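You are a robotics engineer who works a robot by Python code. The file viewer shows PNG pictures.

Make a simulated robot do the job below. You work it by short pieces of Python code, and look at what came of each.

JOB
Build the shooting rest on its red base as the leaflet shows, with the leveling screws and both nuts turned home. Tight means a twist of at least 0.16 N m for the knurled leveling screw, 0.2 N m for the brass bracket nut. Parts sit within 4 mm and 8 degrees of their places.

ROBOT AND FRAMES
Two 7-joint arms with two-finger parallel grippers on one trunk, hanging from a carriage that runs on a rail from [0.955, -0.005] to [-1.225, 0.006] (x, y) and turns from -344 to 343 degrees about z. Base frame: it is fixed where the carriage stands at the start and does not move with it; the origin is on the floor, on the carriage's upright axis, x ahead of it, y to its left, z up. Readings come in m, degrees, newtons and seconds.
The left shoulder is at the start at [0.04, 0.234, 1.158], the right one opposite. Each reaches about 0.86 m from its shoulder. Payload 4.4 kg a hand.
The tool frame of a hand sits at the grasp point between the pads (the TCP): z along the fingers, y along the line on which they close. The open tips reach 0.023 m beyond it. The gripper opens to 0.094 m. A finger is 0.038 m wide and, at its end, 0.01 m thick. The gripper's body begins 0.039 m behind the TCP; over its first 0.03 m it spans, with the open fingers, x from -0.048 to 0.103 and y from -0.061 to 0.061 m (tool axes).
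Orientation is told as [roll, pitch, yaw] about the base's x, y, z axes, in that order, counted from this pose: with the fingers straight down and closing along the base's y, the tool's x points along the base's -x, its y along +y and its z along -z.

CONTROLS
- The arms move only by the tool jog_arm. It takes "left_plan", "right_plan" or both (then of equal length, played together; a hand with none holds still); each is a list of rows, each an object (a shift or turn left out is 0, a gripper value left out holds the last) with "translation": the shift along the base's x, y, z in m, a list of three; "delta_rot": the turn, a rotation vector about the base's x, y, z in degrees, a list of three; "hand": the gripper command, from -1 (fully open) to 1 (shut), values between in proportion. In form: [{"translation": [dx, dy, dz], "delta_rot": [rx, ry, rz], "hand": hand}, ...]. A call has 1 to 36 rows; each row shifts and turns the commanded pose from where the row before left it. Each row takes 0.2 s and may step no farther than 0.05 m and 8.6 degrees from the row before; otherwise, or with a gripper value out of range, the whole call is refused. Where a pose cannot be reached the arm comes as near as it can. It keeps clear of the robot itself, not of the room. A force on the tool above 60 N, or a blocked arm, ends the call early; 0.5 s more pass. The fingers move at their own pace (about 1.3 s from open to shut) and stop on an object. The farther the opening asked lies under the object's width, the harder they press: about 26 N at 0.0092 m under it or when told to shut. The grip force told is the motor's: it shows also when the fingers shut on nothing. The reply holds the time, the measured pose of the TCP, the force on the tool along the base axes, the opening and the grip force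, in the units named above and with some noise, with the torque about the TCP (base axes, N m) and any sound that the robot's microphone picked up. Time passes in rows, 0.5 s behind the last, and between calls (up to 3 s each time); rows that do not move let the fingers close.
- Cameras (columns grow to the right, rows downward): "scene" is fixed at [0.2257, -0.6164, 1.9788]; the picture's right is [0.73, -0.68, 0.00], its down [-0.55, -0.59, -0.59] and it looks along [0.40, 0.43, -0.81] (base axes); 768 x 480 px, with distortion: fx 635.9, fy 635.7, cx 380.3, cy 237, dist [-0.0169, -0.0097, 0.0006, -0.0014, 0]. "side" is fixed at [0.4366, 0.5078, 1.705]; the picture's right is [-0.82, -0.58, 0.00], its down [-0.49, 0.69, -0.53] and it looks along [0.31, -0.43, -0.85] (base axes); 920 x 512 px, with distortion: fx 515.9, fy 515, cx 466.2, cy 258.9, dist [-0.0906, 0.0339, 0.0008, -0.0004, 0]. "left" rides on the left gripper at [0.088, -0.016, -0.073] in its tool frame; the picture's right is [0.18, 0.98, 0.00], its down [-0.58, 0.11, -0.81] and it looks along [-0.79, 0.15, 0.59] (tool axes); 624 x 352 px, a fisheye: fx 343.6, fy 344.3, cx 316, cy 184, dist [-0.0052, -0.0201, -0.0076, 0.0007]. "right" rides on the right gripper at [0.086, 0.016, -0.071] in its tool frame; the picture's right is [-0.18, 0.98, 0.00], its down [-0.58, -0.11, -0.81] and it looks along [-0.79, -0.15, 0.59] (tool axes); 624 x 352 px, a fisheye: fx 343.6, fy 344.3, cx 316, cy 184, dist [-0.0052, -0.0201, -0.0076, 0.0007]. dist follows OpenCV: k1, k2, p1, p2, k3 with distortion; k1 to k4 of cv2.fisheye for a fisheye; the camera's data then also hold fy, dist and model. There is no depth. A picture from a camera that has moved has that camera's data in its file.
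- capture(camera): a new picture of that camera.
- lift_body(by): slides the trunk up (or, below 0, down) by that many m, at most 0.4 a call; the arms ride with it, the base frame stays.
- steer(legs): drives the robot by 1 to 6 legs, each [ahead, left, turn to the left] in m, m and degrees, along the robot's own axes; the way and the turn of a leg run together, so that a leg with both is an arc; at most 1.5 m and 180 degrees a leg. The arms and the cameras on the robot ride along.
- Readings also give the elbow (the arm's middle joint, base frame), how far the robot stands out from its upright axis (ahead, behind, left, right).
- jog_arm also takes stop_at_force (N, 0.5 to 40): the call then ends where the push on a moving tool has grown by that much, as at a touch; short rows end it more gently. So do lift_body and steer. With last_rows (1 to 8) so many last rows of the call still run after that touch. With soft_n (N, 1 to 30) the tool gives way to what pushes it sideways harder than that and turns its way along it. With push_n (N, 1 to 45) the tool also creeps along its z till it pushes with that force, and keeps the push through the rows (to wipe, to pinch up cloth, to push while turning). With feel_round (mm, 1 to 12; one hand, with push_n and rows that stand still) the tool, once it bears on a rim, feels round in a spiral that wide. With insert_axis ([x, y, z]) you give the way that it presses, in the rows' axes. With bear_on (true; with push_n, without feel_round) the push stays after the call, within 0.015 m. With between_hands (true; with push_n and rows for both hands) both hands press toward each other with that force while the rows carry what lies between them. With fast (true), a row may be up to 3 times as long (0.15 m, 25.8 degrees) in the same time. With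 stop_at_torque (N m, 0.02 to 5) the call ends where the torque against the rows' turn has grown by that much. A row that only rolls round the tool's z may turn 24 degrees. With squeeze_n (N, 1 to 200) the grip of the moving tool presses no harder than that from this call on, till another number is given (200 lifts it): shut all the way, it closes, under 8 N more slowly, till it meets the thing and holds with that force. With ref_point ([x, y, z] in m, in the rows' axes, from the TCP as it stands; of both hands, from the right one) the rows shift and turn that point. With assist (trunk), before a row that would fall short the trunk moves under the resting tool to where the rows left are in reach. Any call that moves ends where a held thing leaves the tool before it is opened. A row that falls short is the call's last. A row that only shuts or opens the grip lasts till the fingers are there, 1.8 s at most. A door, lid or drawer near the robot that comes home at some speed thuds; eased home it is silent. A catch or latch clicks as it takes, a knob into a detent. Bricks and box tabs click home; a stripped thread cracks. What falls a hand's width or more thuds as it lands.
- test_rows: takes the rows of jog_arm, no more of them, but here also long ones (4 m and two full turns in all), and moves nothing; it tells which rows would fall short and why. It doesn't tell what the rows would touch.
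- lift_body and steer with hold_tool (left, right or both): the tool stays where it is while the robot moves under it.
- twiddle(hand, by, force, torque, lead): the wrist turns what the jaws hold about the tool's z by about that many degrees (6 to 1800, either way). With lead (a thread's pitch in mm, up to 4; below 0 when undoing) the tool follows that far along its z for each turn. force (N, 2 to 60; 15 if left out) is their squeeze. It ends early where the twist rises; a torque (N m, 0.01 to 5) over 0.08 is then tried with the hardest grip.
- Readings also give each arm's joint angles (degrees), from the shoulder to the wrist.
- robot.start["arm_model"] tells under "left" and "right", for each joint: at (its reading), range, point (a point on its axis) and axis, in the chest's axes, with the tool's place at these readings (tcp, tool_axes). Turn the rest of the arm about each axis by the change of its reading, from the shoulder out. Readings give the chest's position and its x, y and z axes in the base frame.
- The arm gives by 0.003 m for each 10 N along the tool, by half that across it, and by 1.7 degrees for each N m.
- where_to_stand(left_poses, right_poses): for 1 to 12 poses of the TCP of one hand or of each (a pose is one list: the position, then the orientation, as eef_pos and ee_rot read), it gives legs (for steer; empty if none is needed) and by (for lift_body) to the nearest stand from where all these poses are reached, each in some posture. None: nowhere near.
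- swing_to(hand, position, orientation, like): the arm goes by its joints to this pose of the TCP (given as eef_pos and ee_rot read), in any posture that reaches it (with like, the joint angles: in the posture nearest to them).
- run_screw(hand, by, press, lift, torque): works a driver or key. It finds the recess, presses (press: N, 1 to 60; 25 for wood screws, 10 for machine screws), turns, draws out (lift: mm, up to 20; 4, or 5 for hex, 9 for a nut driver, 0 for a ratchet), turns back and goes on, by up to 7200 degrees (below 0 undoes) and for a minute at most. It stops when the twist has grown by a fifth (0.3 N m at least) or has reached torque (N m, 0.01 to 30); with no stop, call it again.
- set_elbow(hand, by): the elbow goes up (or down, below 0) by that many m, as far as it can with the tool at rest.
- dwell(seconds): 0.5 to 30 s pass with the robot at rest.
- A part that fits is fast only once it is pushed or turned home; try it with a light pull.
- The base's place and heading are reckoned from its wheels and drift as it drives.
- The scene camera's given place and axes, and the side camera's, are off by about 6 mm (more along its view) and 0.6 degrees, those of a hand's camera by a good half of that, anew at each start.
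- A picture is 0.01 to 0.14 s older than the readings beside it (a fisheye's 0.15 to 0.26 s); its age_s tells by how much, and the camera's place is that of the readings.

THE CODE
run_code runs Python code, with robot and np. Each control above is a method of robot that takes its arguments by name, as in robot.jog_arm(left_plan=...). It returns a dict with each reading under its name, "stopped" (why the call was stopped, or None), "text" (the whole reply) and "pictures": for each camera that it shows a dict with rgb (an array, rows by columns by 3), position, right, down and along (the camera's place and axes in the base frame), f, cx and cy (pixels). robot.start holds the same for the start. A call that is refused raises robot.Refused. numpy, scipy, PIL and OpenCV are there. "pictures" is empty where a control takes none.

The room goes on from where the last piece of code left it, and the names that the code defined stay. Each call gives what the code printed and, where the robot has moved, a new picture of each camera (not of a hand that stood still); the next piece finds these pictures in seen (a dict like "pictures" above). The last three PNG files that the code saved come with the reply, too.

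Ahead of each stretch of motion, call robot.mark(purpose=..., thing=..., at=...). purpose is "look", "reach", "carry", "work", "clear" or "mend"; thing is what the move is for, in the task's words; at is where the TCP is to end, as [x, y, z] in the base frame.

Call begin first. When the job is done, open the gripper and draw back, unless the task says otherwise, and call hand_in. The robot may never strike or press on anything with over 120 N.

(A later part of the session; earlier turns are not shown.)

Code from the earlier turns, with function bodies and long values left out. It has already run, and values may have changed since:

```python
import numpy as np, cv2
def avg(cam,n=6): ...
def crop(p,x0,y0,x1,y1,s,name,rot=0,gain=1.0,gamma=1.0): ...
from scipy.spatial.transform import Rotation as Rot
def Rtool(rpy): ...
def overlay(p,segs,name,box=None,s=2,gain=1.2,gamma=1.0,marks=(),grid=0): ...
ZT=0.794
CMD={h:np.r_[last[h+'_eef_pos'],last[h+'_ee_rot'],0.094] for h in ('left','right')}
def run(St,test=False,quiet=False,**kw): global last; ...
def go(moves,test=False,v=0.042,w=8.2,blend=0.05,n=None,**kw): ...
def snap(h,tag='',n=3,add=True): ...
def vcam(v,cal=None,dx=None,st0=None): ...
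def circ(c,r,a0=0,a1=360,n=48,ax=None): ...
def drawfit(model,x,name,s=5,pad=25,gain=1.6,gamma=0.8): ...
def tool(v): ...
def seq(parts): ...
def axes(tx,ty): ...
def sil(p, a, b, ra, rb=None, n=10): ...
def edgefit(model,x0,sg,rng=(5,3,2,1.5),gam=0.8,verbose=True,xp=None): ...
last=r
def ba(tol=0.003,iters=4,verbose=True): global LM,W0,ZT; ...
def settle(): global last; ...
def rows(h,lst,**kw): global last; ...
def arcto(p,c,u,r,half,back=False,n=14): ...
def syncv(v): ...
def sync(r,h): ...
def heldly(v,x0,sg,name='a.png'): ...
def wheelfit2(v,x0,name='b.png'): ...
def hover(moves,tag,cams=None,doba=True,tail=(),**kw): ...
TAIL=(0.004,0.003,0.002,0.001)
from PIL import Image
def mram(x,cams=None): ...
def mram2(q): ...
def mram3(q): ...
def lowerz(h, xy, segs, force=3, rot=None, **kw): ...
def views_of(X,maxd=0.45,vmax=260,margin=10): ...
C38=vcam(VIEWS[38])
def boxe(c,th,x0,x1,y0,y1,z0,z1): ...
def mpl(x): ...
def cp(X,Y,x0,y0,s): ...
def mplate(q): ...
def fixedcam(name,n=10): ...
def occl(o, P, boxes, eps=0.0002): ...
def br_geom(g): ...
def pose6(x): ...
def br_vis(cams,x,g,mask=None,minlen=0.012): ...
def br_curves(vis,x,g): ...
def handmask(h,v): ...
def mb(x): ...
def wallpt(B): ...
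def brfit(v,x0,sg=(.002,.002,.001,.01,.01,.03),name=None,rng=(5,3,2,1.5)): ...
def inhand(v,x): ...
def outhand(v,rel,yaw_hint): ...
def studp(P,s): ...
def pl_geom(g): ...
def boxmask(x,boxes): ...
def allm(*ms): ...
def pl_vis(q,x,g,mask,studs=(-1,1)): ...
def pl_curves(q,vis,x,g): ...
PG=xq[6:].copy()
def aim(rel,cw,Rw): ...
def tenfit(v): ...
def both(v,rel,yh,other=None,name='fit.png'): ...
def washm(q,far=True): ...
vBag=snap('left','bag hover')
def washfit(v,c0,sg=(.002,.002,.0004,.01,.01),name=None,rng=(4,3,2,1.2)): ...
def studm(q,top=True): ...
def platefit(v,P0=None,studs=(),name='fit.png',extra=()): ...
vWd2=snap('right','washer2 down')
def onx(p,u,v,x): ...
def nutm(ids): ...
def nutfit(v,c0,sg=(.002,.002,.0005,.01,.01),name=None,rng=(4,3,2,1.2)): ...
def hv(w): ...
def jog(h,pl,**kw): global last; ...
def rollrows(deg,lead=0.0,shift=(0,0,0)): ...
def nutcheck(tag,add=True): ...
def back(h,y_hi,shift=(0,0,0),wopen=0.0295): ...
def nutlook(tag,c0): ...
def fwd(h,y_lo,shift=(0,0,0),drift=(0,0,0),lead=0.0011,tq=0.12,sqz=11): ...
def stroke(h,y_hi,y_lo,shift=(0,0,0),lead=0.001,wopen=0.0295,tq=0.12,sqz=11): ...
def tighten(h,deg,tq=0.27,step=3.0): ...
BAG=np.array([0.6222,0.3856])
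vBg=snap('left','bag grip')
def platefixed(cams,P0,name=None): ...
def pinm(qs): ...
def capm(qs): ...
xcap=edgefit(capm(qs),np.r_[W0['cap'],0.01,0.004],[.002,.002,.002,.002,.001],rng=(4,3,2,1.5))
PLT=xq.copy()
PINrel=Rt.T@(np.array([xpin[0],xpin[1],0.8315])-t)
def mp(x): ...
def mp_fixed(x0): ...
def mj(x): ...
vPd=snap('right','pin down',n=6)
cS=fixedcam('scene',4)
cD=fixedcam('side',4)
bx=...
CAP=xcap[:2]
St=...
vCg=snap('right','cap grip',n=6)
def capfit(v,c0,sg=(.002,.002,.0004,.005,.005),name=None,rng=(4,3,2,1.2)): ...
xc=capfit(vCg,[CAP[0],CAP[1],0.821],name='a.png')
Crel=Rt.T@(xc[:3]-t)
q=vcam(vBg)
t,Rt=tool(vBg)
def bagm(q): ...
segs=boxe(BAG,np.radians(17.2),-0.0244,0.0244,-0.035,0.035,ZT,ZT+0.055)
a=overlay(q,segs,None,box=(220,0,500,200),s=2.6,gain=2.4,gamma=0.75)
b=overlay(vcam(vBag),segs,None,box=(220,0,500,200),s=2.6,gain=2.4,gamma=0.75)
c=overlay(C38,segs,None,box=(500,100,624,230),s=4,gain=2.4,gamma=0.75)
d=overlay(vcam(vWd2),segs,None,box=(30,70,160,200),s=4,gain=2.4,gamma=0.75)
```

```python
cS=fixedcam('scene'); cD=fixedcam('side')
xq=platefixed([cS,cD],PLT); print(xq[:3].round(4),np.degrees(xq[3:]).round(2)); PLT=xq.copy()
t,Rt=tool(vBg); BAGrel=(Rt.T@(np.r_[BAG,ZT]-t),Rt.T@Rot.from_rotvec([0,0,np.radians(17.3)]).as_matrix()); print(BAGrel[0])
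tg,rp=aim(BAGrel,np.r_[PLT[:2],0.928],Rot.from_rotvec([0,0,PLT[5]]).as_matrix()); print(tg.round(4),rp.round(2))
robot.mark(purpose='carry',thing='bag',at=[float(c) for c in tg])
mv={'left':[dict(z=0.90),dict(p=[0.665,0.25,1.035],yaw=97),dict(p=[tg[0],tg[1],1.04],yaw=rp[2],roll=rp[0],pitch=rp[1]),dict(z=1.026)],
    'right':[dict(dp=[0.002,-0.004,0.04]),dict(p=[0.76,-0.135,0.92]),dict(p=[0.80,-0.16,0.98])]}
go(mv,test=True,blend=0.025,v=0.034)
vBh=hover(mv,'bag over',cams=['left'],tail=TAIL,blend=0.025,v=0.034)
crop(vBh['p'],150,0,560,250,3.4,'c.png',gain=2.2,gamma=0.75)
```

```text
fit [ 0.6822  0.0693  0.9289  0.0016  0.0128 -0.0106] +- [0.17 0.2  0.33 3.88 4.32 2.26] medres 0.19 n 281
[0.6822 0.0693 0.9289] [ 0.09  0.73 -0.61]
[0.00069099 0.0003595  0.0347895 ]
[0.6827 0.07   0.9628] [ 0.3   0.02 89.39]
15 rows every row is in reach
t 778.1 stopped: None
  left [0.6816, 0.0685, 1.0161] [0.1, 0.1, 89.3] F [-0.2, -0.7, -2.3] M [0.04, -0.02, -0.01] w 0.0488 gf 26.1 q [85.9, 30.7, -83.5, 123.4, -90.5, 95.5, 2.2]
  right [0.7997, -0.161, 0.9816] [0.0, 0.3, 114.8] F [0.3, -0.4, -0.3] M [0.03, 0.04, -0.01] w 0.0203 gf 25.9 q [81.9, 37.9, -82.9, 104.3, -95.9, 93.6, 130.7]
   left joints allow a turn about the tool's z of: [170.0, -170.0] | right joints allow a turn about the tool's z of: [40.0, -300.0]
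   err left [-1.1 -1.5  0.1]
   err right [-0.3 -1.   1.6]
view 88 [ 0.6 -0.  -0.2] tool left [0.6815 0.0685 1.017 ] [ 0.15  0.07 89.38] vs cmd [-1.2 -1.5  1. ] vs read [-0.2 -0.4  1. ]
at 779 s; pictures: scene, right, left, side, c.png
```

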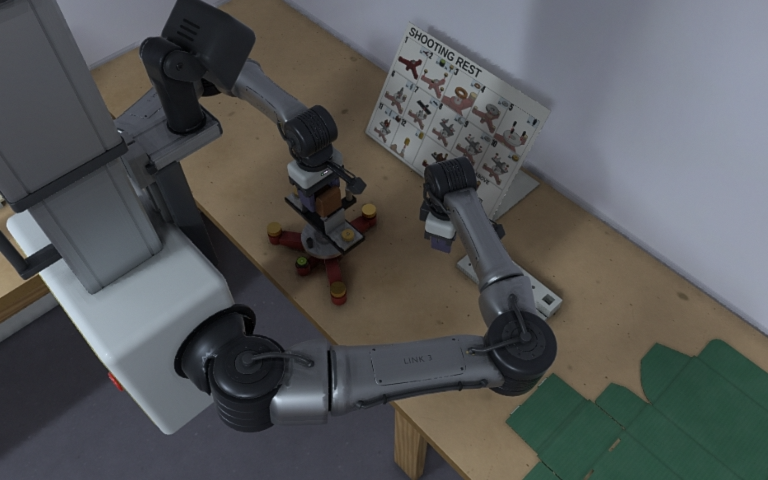

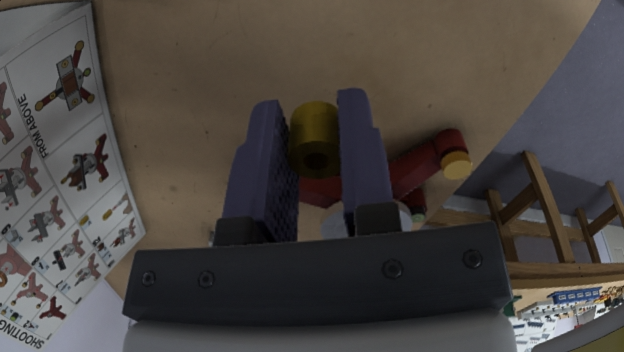

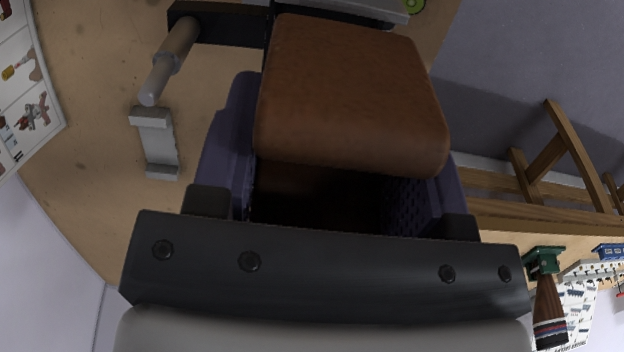

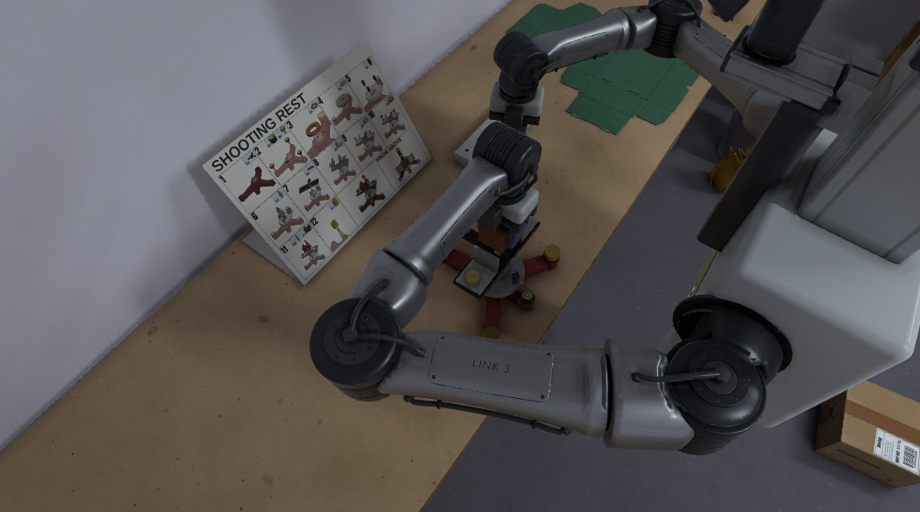

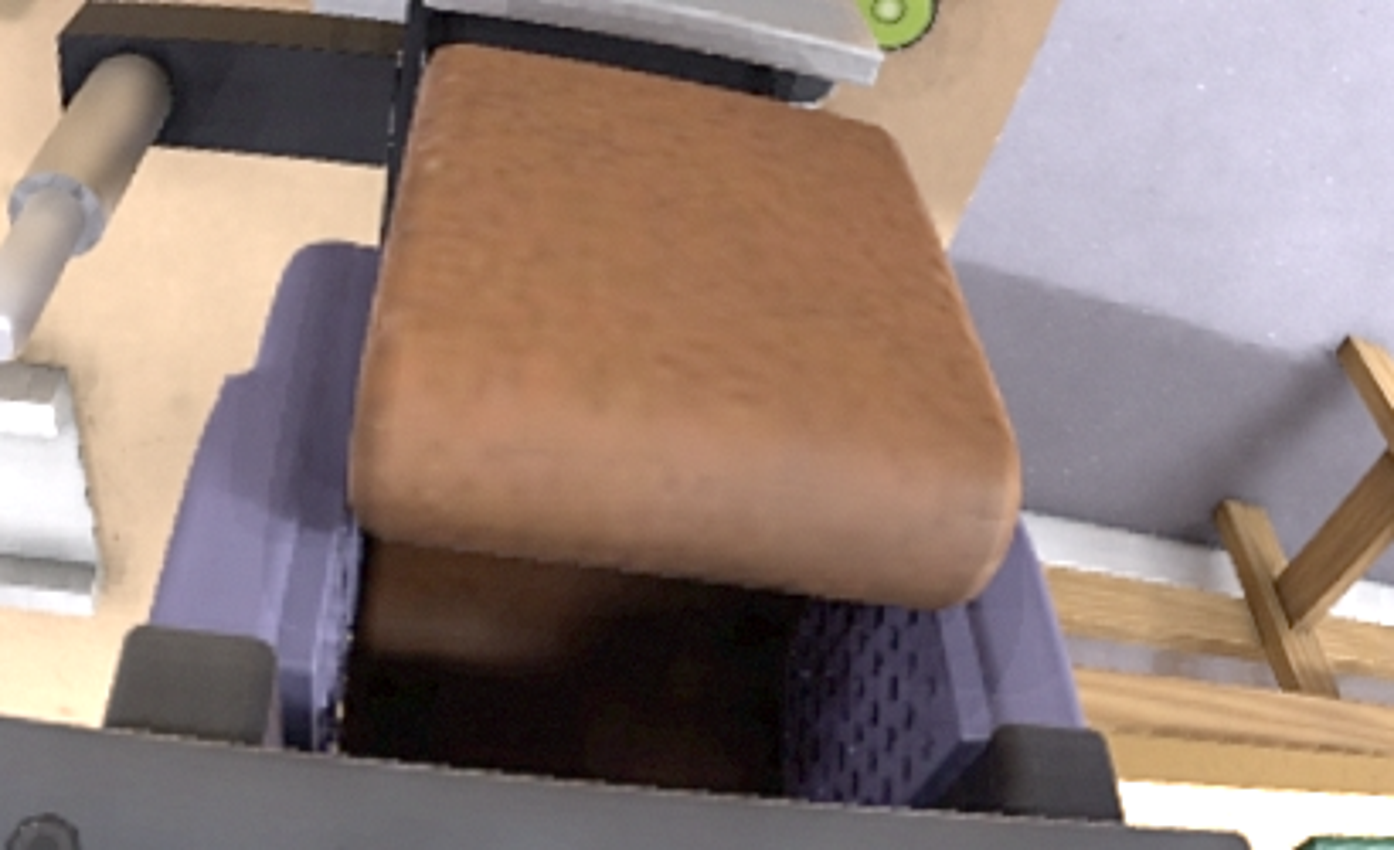

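```python
vBh['p']['rgb']=avg('left',8)['rgb']; q=vcam(vBh); t,Rt=tool(vBh)
def pinm2(qs):
    def m(x):
        c=np.array(x[:3]); u=axes(x[3],x[4])[:,2]; o=[]
        for q in qs:
            o+=sil(q,c+0.010*u,c+0.030*u,0.0069)+sil(q,c+0.044*u,c+0.055*u,0.0045)
            o+=[arcto(q,c+0.0338*u,u,0.0069,80),arcto(q,c+0.0586*u,u,0.0038,60,back=True,n=8),arcto(q,c,u,0.0069,55,n=8)]
        return o
    return m
xpn=edgefit(pinm2([q]),[0.753,0.0686,0.933,0,0],[.002,.002,.0005,.02,.02],rng=(4,3,2,1.5))
def mw(x):
    c,R=pose6(np.r_[x[0],x[1],0.928,0,0,x[2]]); L=lambda a,b,n=14:(q,np.linspace(a,b,n)@R.T+c)
    return [L([0.032,0.01,0.005],[0.058,0.01,0.005]),L([0.032,-0.01,0.005],[0.078,-0.01,0.005]),L([0.0289,0.012,0.0038],[0.0289,0.028,0.0038],8),
            L([-0.023+x[4],-0.037+x[3],0.044],[0.022+x[4],-0.037+x[3],0.044],20),L([-0.025+x[4],-0.0378+x[3],0.044],[-0.025+x[4],-0.0412+x[3],0.044],5)]
xw_=edgefit(mw,[0.6825,0.0693,-0.01,0,0],[.002,.002,.02,.001,.001],rng=(4,3,2,1.5))
drawfit(lambda x: mw(x)+pinm2([q])(xpn),xw_,'fit.png',s=4.5,pad=8,gain=2.4,gamma=0.75)
cb=t+Rt@BAGrel[0]; print('bag',cb.round(4),'plate',xw_.round(4),np.degrees(xw_[2]).round(2),'pin tilt',np.degrees(xpn[3:]).round(2))
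d=np.abs(vBh['p']['rgb'].astype(float)-vBg['p']['rgb']).mean(2); print(d[20:170,270:430].mean())
```

```text
fit [ 0.7523  0.0681  0.9336 -0.011   0.0077] +- [0.15 0.22 0.4  4.4  3.29] medres 0.15 n 69
fit [ 0.6823  0.0686 -0.0052  0.0012 -0.0009] +- [0.12 0.17 3.04 0.17 0.23] medres 0.25 n 59
bag [0.681  0.0678 0.9822] plate [ 0.6823  0.0686 -0.0052  0.0012 -0.0009] -0.3 pin tilt [-0.63  0.44]
15.576121527777776
at 779 s; pictures: fit.png
```

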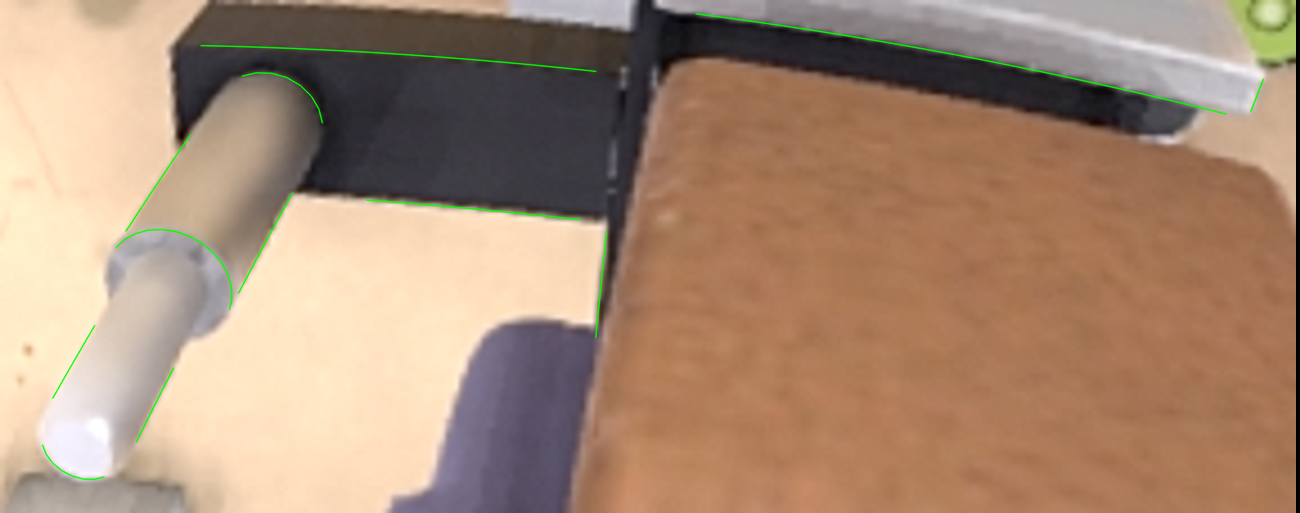

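```python
r=lowerz('left',CMD['left'][:2]+[0.0012,0.0016],[(1.009,0.0015),(1.003,0.002),(0.970,0.0045),(0.959,0.0012)],force=5,rot=[0.2,0.1,89.6])
settle(); print(last['left_contact_force'],last['left_moment'])
vBd=snap('left','bag down'); ba(0.003,iters=2,verbose=False); ba(0.002,iters=3,verbose=False); syncv(vBd)
t,Rt=tool(vBd); print('bag bottom',(t+Rt@BAGrel[0]).round(4))
crop(fixedcam('scene',6),275,160,385,270,8,'s1.png',gain=2.2,gamma=0.75)
```

```text
t 783.8 stopped: stopped in row 23 (left hand): the force on the tool changed by as much as was asked; the commanded pose now lies on the row's line, as far along as the tool got
  left [0.6818, 0.0722, 0.964] [0.1, 0.1, 89.3] F [-0.1, -0.4, -2.7] M [0.01, 0.0, 0.03] w 0.0488 gf 25.5 q [80.9, 31.4, -87.2, 122.9, -97.6, 92.5, 0.9]
   left joints allow a turn about the tool's z of: [170.0, -170.0] | stopped in row 23 (left hand): the force on the tool changed by as much as was asked; the commanded pose now lies on the row's line, as far along as the tool got
   err left [-0.9  2.1  5. ]
   synced left
[1.0, -0.3, -2.9] [-0.01, -0.03, -0.01]
tool left [0.6832 0.0713 0.9644] [ 0.08  0.02 89.38] vs cmd [ 1.4 -0.9  0.4] vs read [ 1.4 -0.9  0.3]
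bag bottom [0.6828 0.0706 0.9297]
at 784 s; pictures: scene, left, side, s1.png
```

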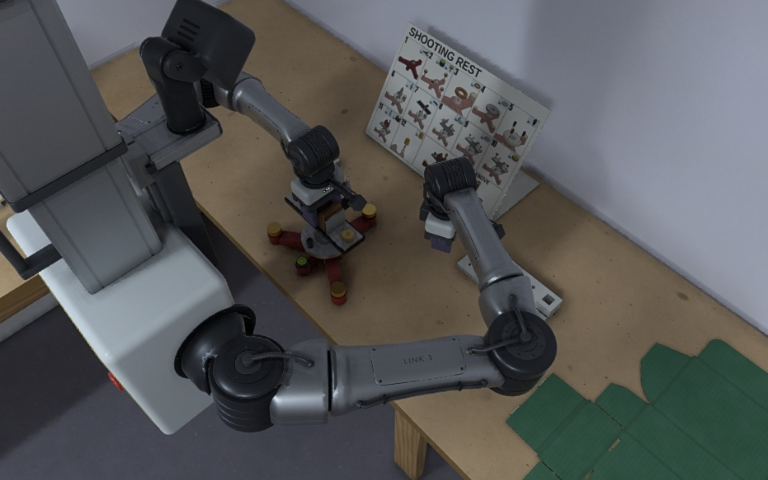

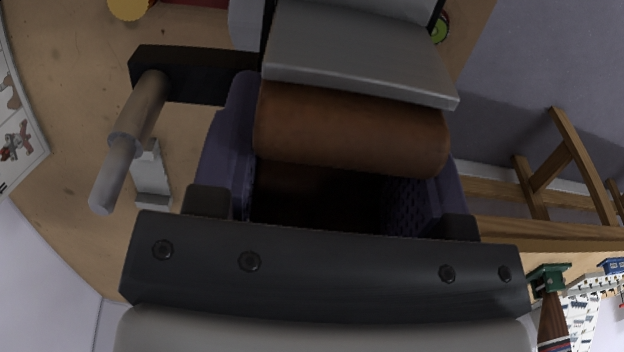

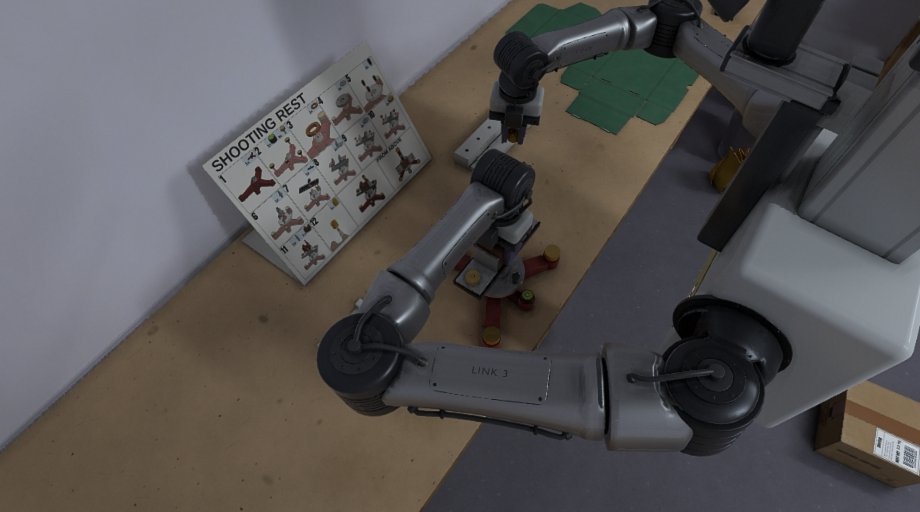

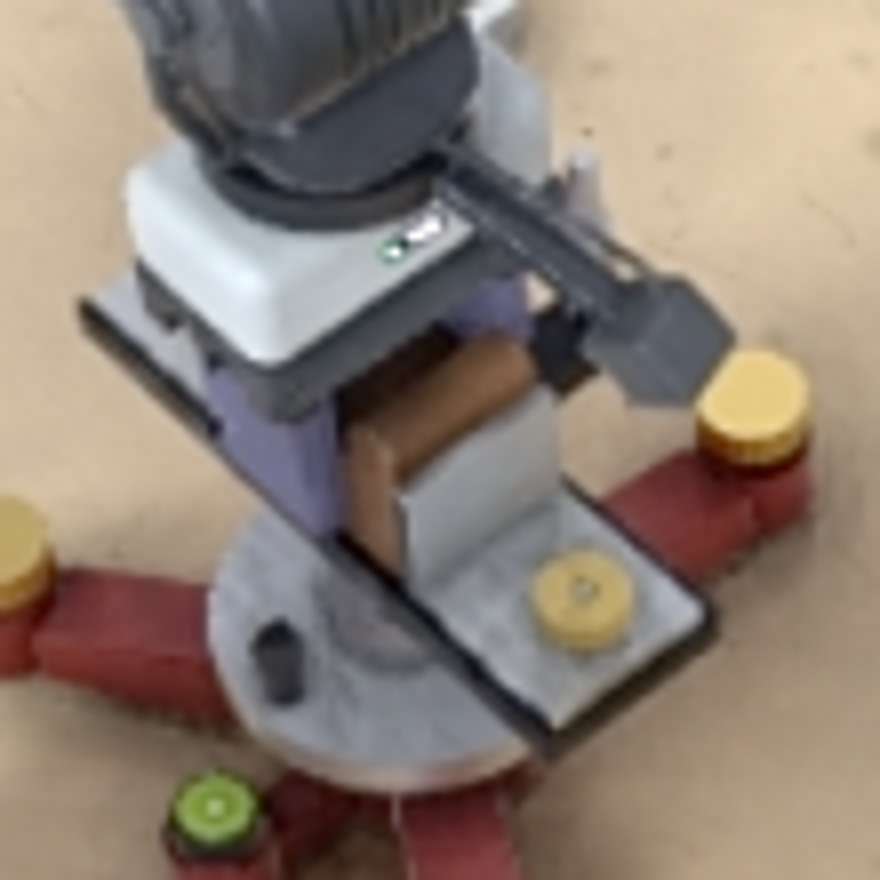

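```python
r=rows('left',[[-0.0002,-0.0005,-0.0008],[0,-0.0004,-0.0008]]+[[0,0,-0.001]]*5,stop_at_force=10)
settle(); print(last['left_contact_force'],last['left_moment'])
vBd=snap('left','bag down2'); ba(0.003,iters=2,verbose=False); ba(0.002,iters=3,verbose=False); syncv(vBd)
t,Rt=tool(vBd); print('bag bottom',(t+Rt@BAGrel[0]).round(4))
q=vcam(vBd); xpn=edgefit(pinm2([q]),[0.7525,0.0683,0.933,0,0],[.002,.002,.0008,.02,.02],rng=(4,3,2,1.5))
```

```text
t 786.0 stopped: stopped in row 6 (left hand): the force on the tool changed by as much as was asked; the commanded pose now lies on the row's line, as far along as the tool got
  left [0.6836, 0.0707, 0.9633] [0.0, 0.1, 89.3] F [-0.3, 0.7, -2.7] M [0.01, 0.0, -0.02] w 0.0488 gf 25.4 q [80.8, 31.2, -87.2, 122.9, -97.6, 92.5, 1.0]
   left joints allow a turn about the tool's z of: [170.0, -170.0] | stopped in row 6 (left hand): the force on the tool changed by as much as was asked; the commanded pose now lies on the row's line, as far along as the tool got
[0.3, 0.0, -2.6] [0.03, -0.02, 0.01]
tool left [0.6832 0.0708 0.9632] [ 0.02 -0.07 89.35] vs cmd [-0.4  0.1 -0.1] vs read [-0.3  0.1 -0.2]
bag bottom [0.6828 0.0701 0.9284]
fit [ 0.7521  0.0678  0.9332 -0.0015  0.0031] +- [0.13 0.18 0.23 4.57 3.2 ] medres 0.19 n 68
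at 787 s; pictures: scene, side
```

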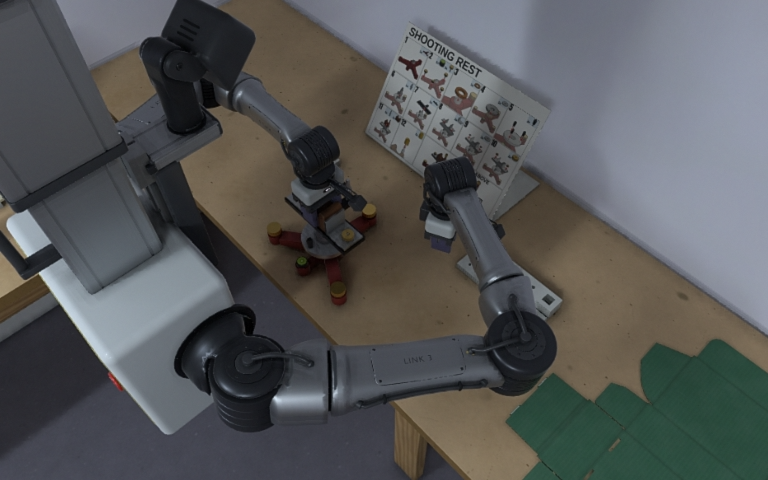

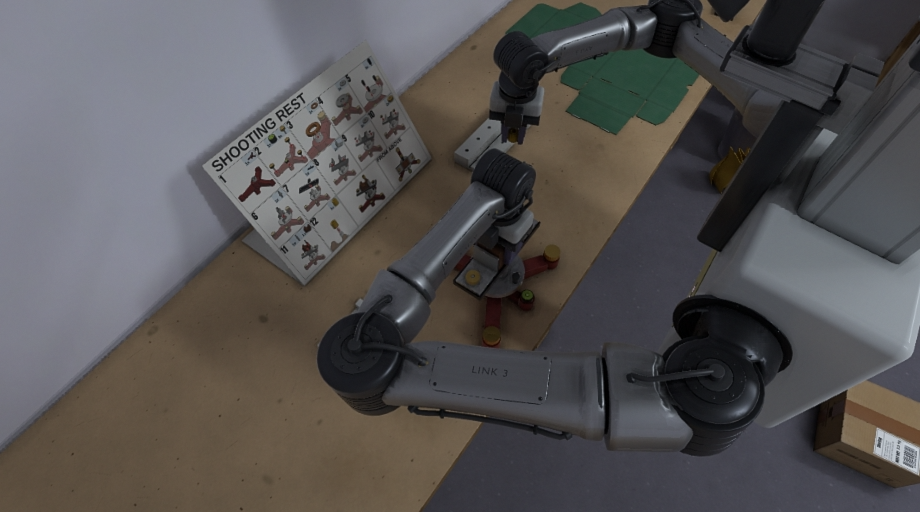

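```python
robot.mark(purpose='clear',thing='bag',at=[0.66,0.39,1.04])
St=seq([('grip','left',0.062),({'left':[dict(z=1.04,w=0.068),dict(p=[0.66,0.39,1.04],roll=0,pitch=0)]},dict(blend=0.025))])
run(St,test=True); r=run(St)
PN=np.array([0.7524,0.0679,0.9332])
tg=PN[:2]-(Rtool([0,0,-245])@Crel)[:2]
robot.mark(purpose='carry',thing='yellow cap',at=[float(tg[0]),float(tg[1]),0.9955])
mv={'right':[dict(p=[0.775,-0.04,1.055]),dict(p=[tg[0],tg[1],1.057],yaw=-245,roll=0,pitch=0),dict(z=1.04)]}
go(mv,test=True,blend=0.02,v=0.036)
vCh=hover(mv,'cap over',tail=TAIL,blend=0.02,v=0.036)
vCh['p']['rgb']=avg('right',8)['rgb']
crop(vCh['p'],230,0,410,200,5,'c.png',gain=2.2,gamma=0.75)
```

```text
12 rows every row is in reach
t 789.8 stopped: None
  left [0.6601, 0.3902, 1.0425] [0.1, 0.2, 89.3] F [0.5, -0.2, 0.2] M [-0.03, -0.02, -0.04] w 0.068 gf 0.1 q [82.7, 82.2, -75.0, 127.2, -86.0, 96.7, -45.2]
   left joints allow a turn about the tool's z of: [120.0, -210.0]
   err left [0.1 0.2 2.5]
9 rows every row is in reach
t 792.6 stopped: None
  right [0.7524, 0.067, 1.0308] [0.0, 0.3, 114.8] F [-0.2, 0.4, -0.1] M [0.02, -0.01, 0.0] w 0.0203 gf 25.8 q [87.9, 6.9, -81.9, 94.0, -91.8, 98.0, 151.7]
   right joints allow a turn about the tool's z of: [20.0, -320.0]
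   err right [-0.1 -0.6  0.8]
view 91 [0.3 0.2 0.2] tool right [0.7516 0.0667 1.031 ] [  -0.04   -0.01 -245.13] vs cmd [-0.9 -0.9  1. ] vs read [-0.8 -0.2 -0.1]
at 793 s; pictures: scene, right, left, side, c.png
```

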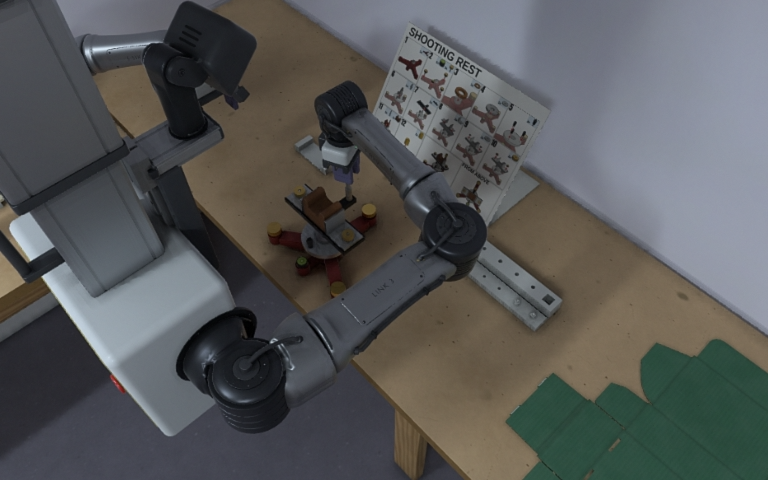

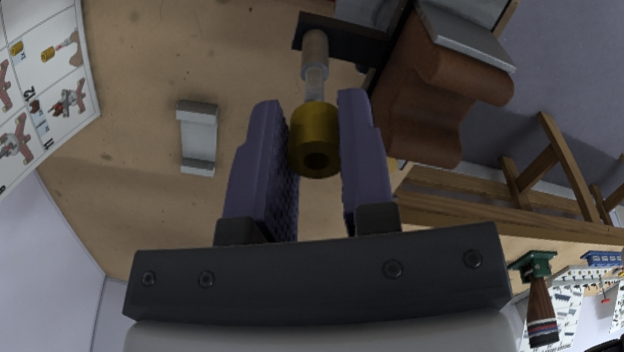

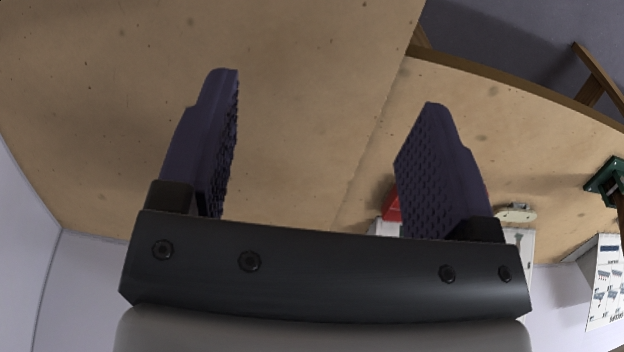

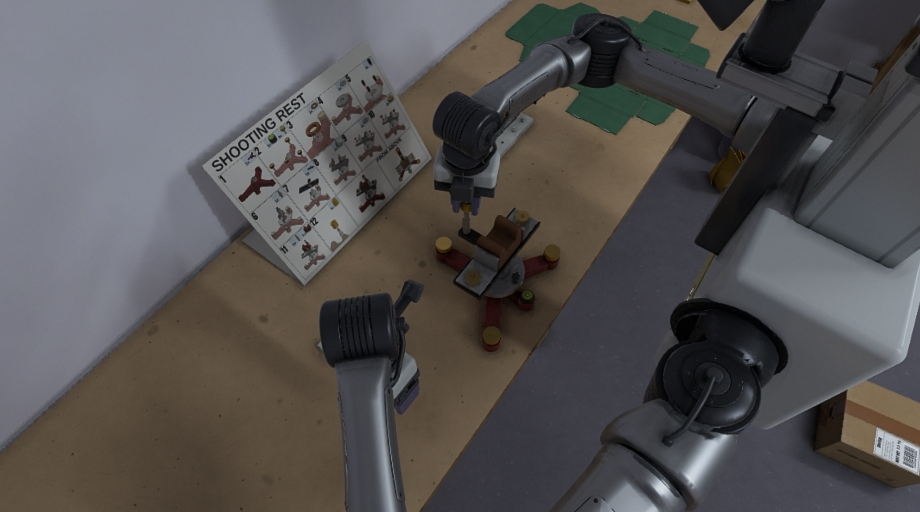

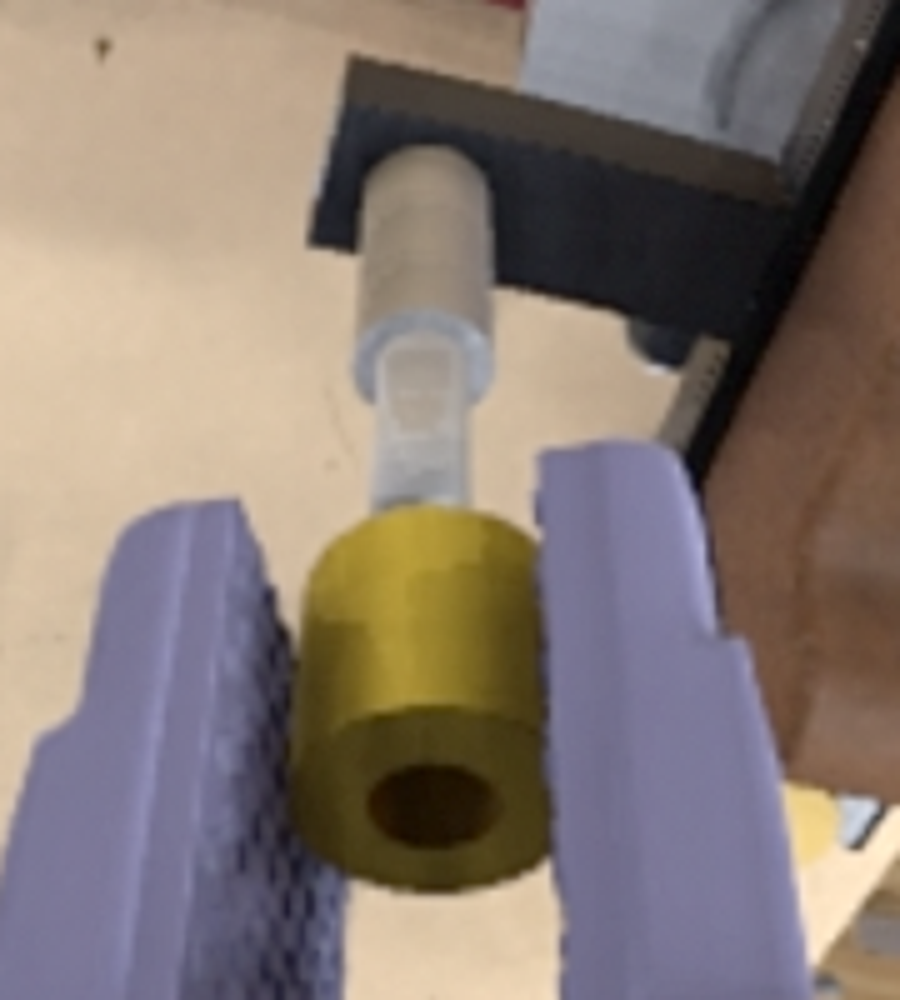

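```python
q=vcam(vCh); t,Rt=tool(vCh)
def pinm3(x):
    c=np.array(x[:3]); u=axes(x[3],x[4])[:,2]
    o=sil(q,c+0.004*u,c+0.030*u,0.0069)+sil(q,c+0.044*u,c+0.055*u,0.0045,n=6)
    o+=[arcto(q,c+0.0338*u,u,0.0069,110,n=24),arcto(q,c,u,0.0069,65,n=12)]
    return o
xpn2=edgefit(pinm3,[0.7524,0.0679,0.9332,-0.003,0.004],[.002,.002,.0003,.005,.005],rng=(4,3,2,1.5))
xc=capfit(vCh,t+Rt@Crel,sg=(.001,.001,.0003,.005,.005),rng=(2,1.5,1.2)); print('pred',(t+Rt@Crel).round(4))
u=axes(xpn2[3],xpn2[4])[:,2]; top=xpn2[:3]+0.0586*u; cb=xc[:3]-0.0217*axes(xc[3],xc[4])[:,2]
print('pin top',top.round(4),'cap bottom',cb.round(4),'shift',((top-cb)*1e3).round(2))
drawfit(lambda x: pinm3(x)+[(q,circ(xc[:3],0.0109)),(q,circ(xc[:3],0.0048)),(q,circ(cb,0.0109))],xpn2,'fit.png',s=6,pad=12,gain=2.2,gamma=0.75)
```

```text
fit [ 0.7524  0.0677  0.9333 -0.0026  0.0007] +- [0.09 0.18 0.29 3.9  2.48] medres 0.24 n 67
fit [ 0.7515  0.0671  1.0241 -0.0001  0.0001] +- [0.08 0.19 0.18 3.45 4.34] medres 0.20 n 66
pred [0.7515 0.067  1.0242]
pin top [0.7524 0.0679 0.9919] cap bottom [0.7515 0.0671 1.0024] shift [  0.96   0.82 -10.5 ]
at 793 s; pictures: fit.png
```

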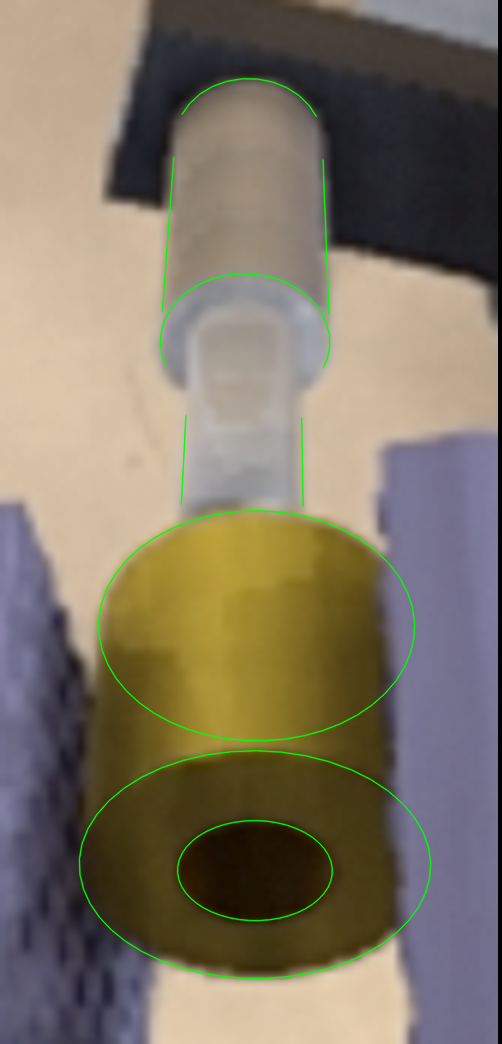

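```python
r=lowerz('right',CMD['right'][:2]+[0.001,0.0008],[(1.0225,0.0015),(1.016,0.001),(1.000,0.0025),(0.991,0.001)],force=4.5,rot=[0,0,-245])
settle(); print(last['right_contact_force'],last['right_moment'])
vCd=snap('right','cap down',n=6); ba(0.003,iters=2,verbose=False); ba(0.002,iters=3,verbose=False); syncv(vCd)
t,Rt=tool(vCd); print('cap bottom',(t+Rt@Crel-[0,0,0.0217]).round(4))
crop(vCd['p'],230,10,410,210,5,'c.png',gain=2.2,gamma=0.75)
```

```text
t 799.5 stopped: stopped in row 29 (right hand): the force on the tool changed by as much as was asked; the commanded pose now lies on the row's line, as far along as the tool got
  right [0.7546, 0.0678, 0.9947] [-0.2, 0.2, 115.3] F [1.8, -0.5, 1.3] M [0.01, -0.01, 0.01] w 0.0203 gf 25.9 q [85.0, 7.0, -84.3, 93.7, -94.8, 95.5, 150.5]
   right joints allow a turn about the tool's z of: [20.0, -320.0] | stopped in row 29 (right hand): the force on the tool changed by as much as was asked; the commanded pose now lies on the row's line, as far along as the tool got
   err right [2.  0.3 3.7]
   synced right
[0.0, 1.3, 0.8] [-0.02, 0.02, 0.01]
tool right [0.7533 0.0677 0.9949] [  -0.12    0.12 -244.71] vs cmd [-1.3 -0.1  0.2] vs read [-0.8  0.4 -0.2]
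cap bottom [0.7533 0.068  0.9665]
at 800 s; pictures: scene, right, side, c.png
```

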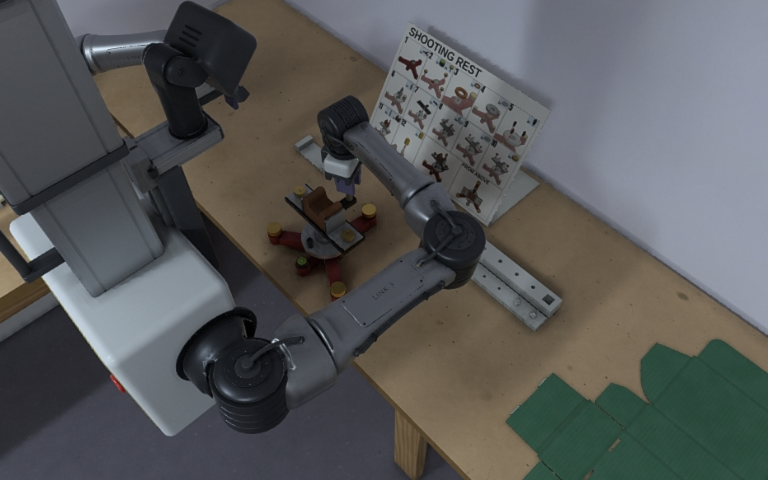

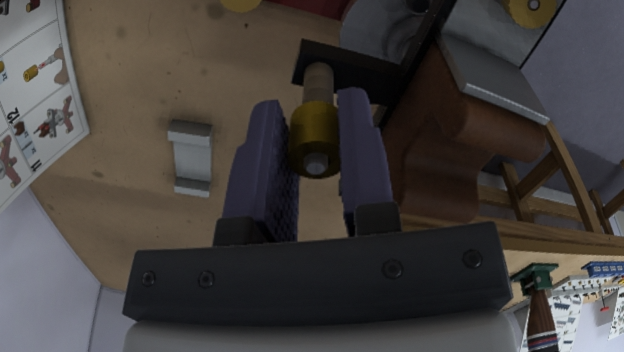

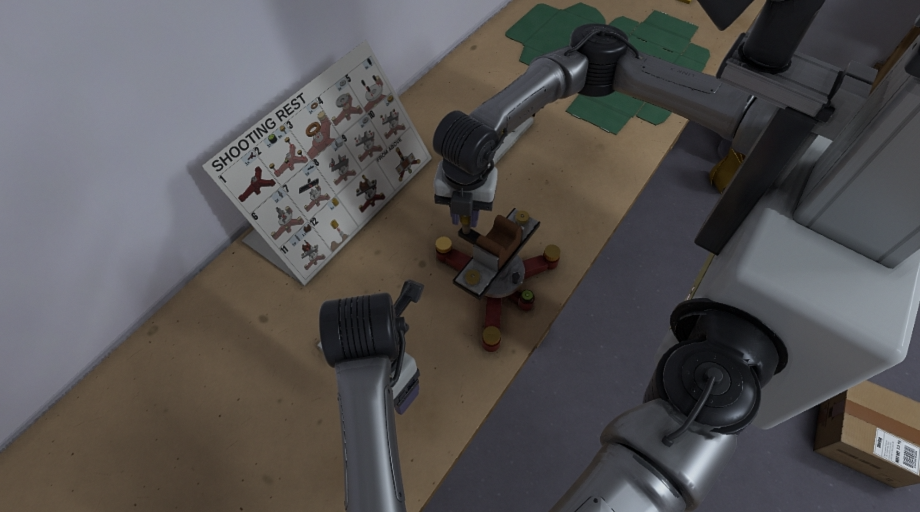

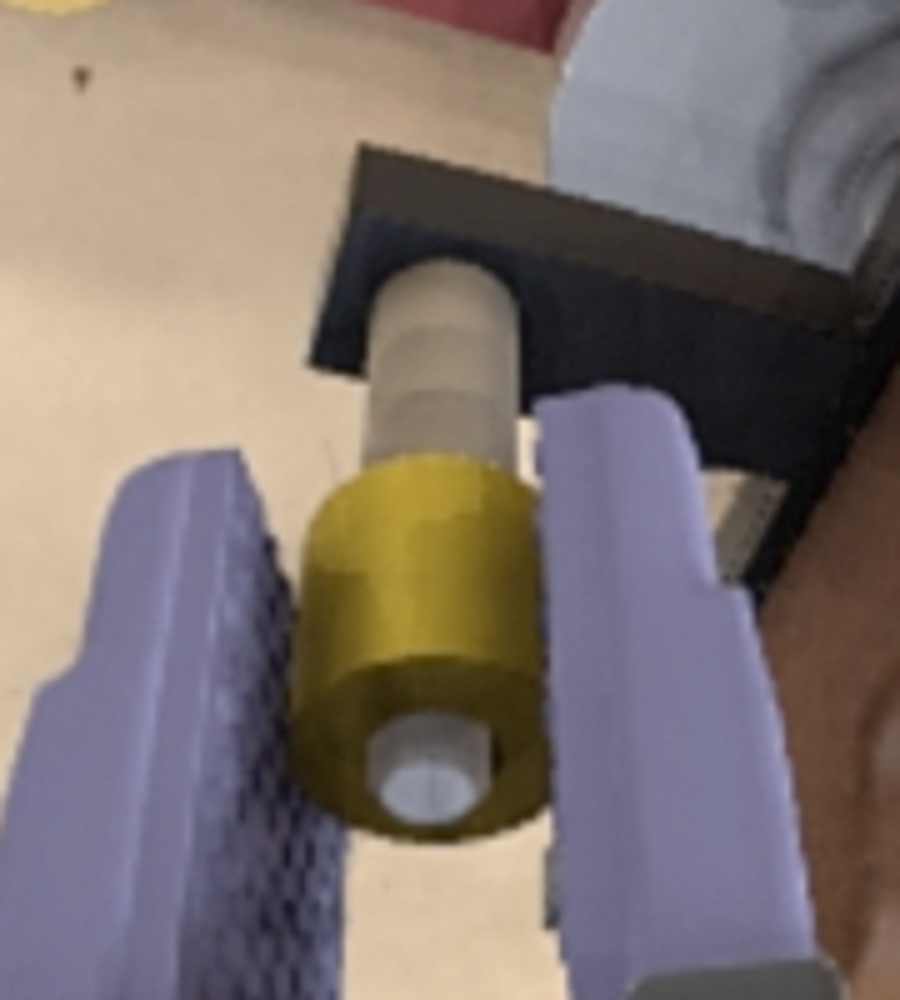

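```python
robot.mark(purpose='clear',thing='yellow cap',at=[0.80,-0.20,1.06])
r=run(seq([('grip','right',0.034),({'right':[dict(z=1.045),dict(p=[0.80,-0.20,1.06],w=0.068)]},dict(blend=0.02))]))
cS=fixedcam('scene'); cD=fixedcam('side')
print(type(cS), cS.keys() if hasattr(cS,'keys') else '')
```

```text
t 803.0 stopped: None
  right [0.7998, -0.2028, 1.0606] [-0.1, 0.1, 115.4] F [0.0, 0.5, 0.3] M [0.0, 0.01, -0.03] w 0.0674 gf 0.1 q [88.0, 42.3, -76.9, 104.2, -88.7, 101.7, 126.2]
   right joints allow a turn about the tool's z of: [40.0, -290.0]
   err right [-0.2 -2.8  0.6]
<class 'dict'> dict_keys(['position', 'right', 'down', 'along', 'f', 'cx', 'cy', 'fy', 'dist', 'model', 'age_s', 'rgb'])
at 803 s; pictures: scene, right, side
```

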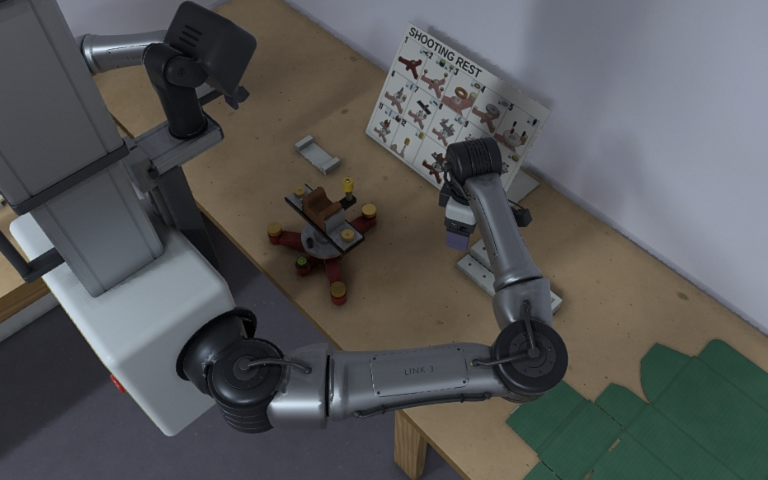

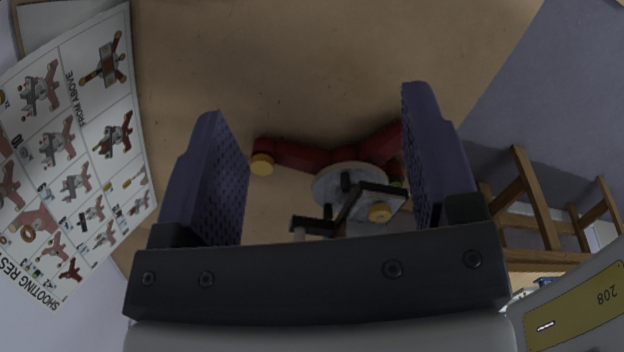

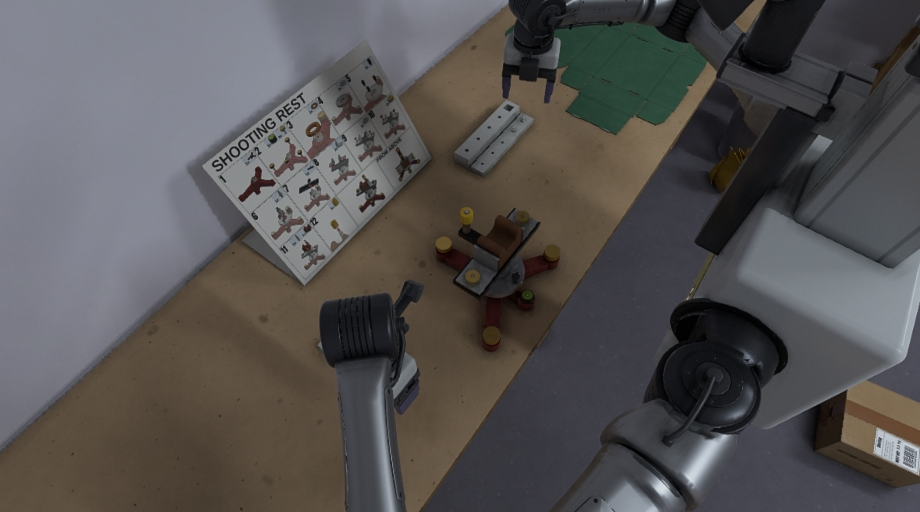

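```python
crop(cS,255,160,395,315,7,'fs.png',gain=1.5,gamma=0.85)
crop(cD,420,190,580,360,6,'fd.png',gain=1.5,gamma=0.85)
crop(cD,285,105,440,285,6,'fl.png',gain=1.3,gamma=0.95)
try:
    print(platefixed([cS,cD],PLT))
except Exception as e: print('err',e)
print(PLT)
```

```text
fit [ 0.6821  0.0694  0.9292  0.0021  0.0152 -0.0151] +- [0.18 0.21 0.35 3.94 4.33 2.22] medres 0.15 n 262
[ 0.68214308  0.0693524   0.92915912  0.00211693  0.01522212 -0.01507827]
[ 0.68216816  0.06926925  0.92888865  0.00158076  0.0128133  -0.01063178]
at 803 s; pictures: fs.png, fd.png, fl.png
```

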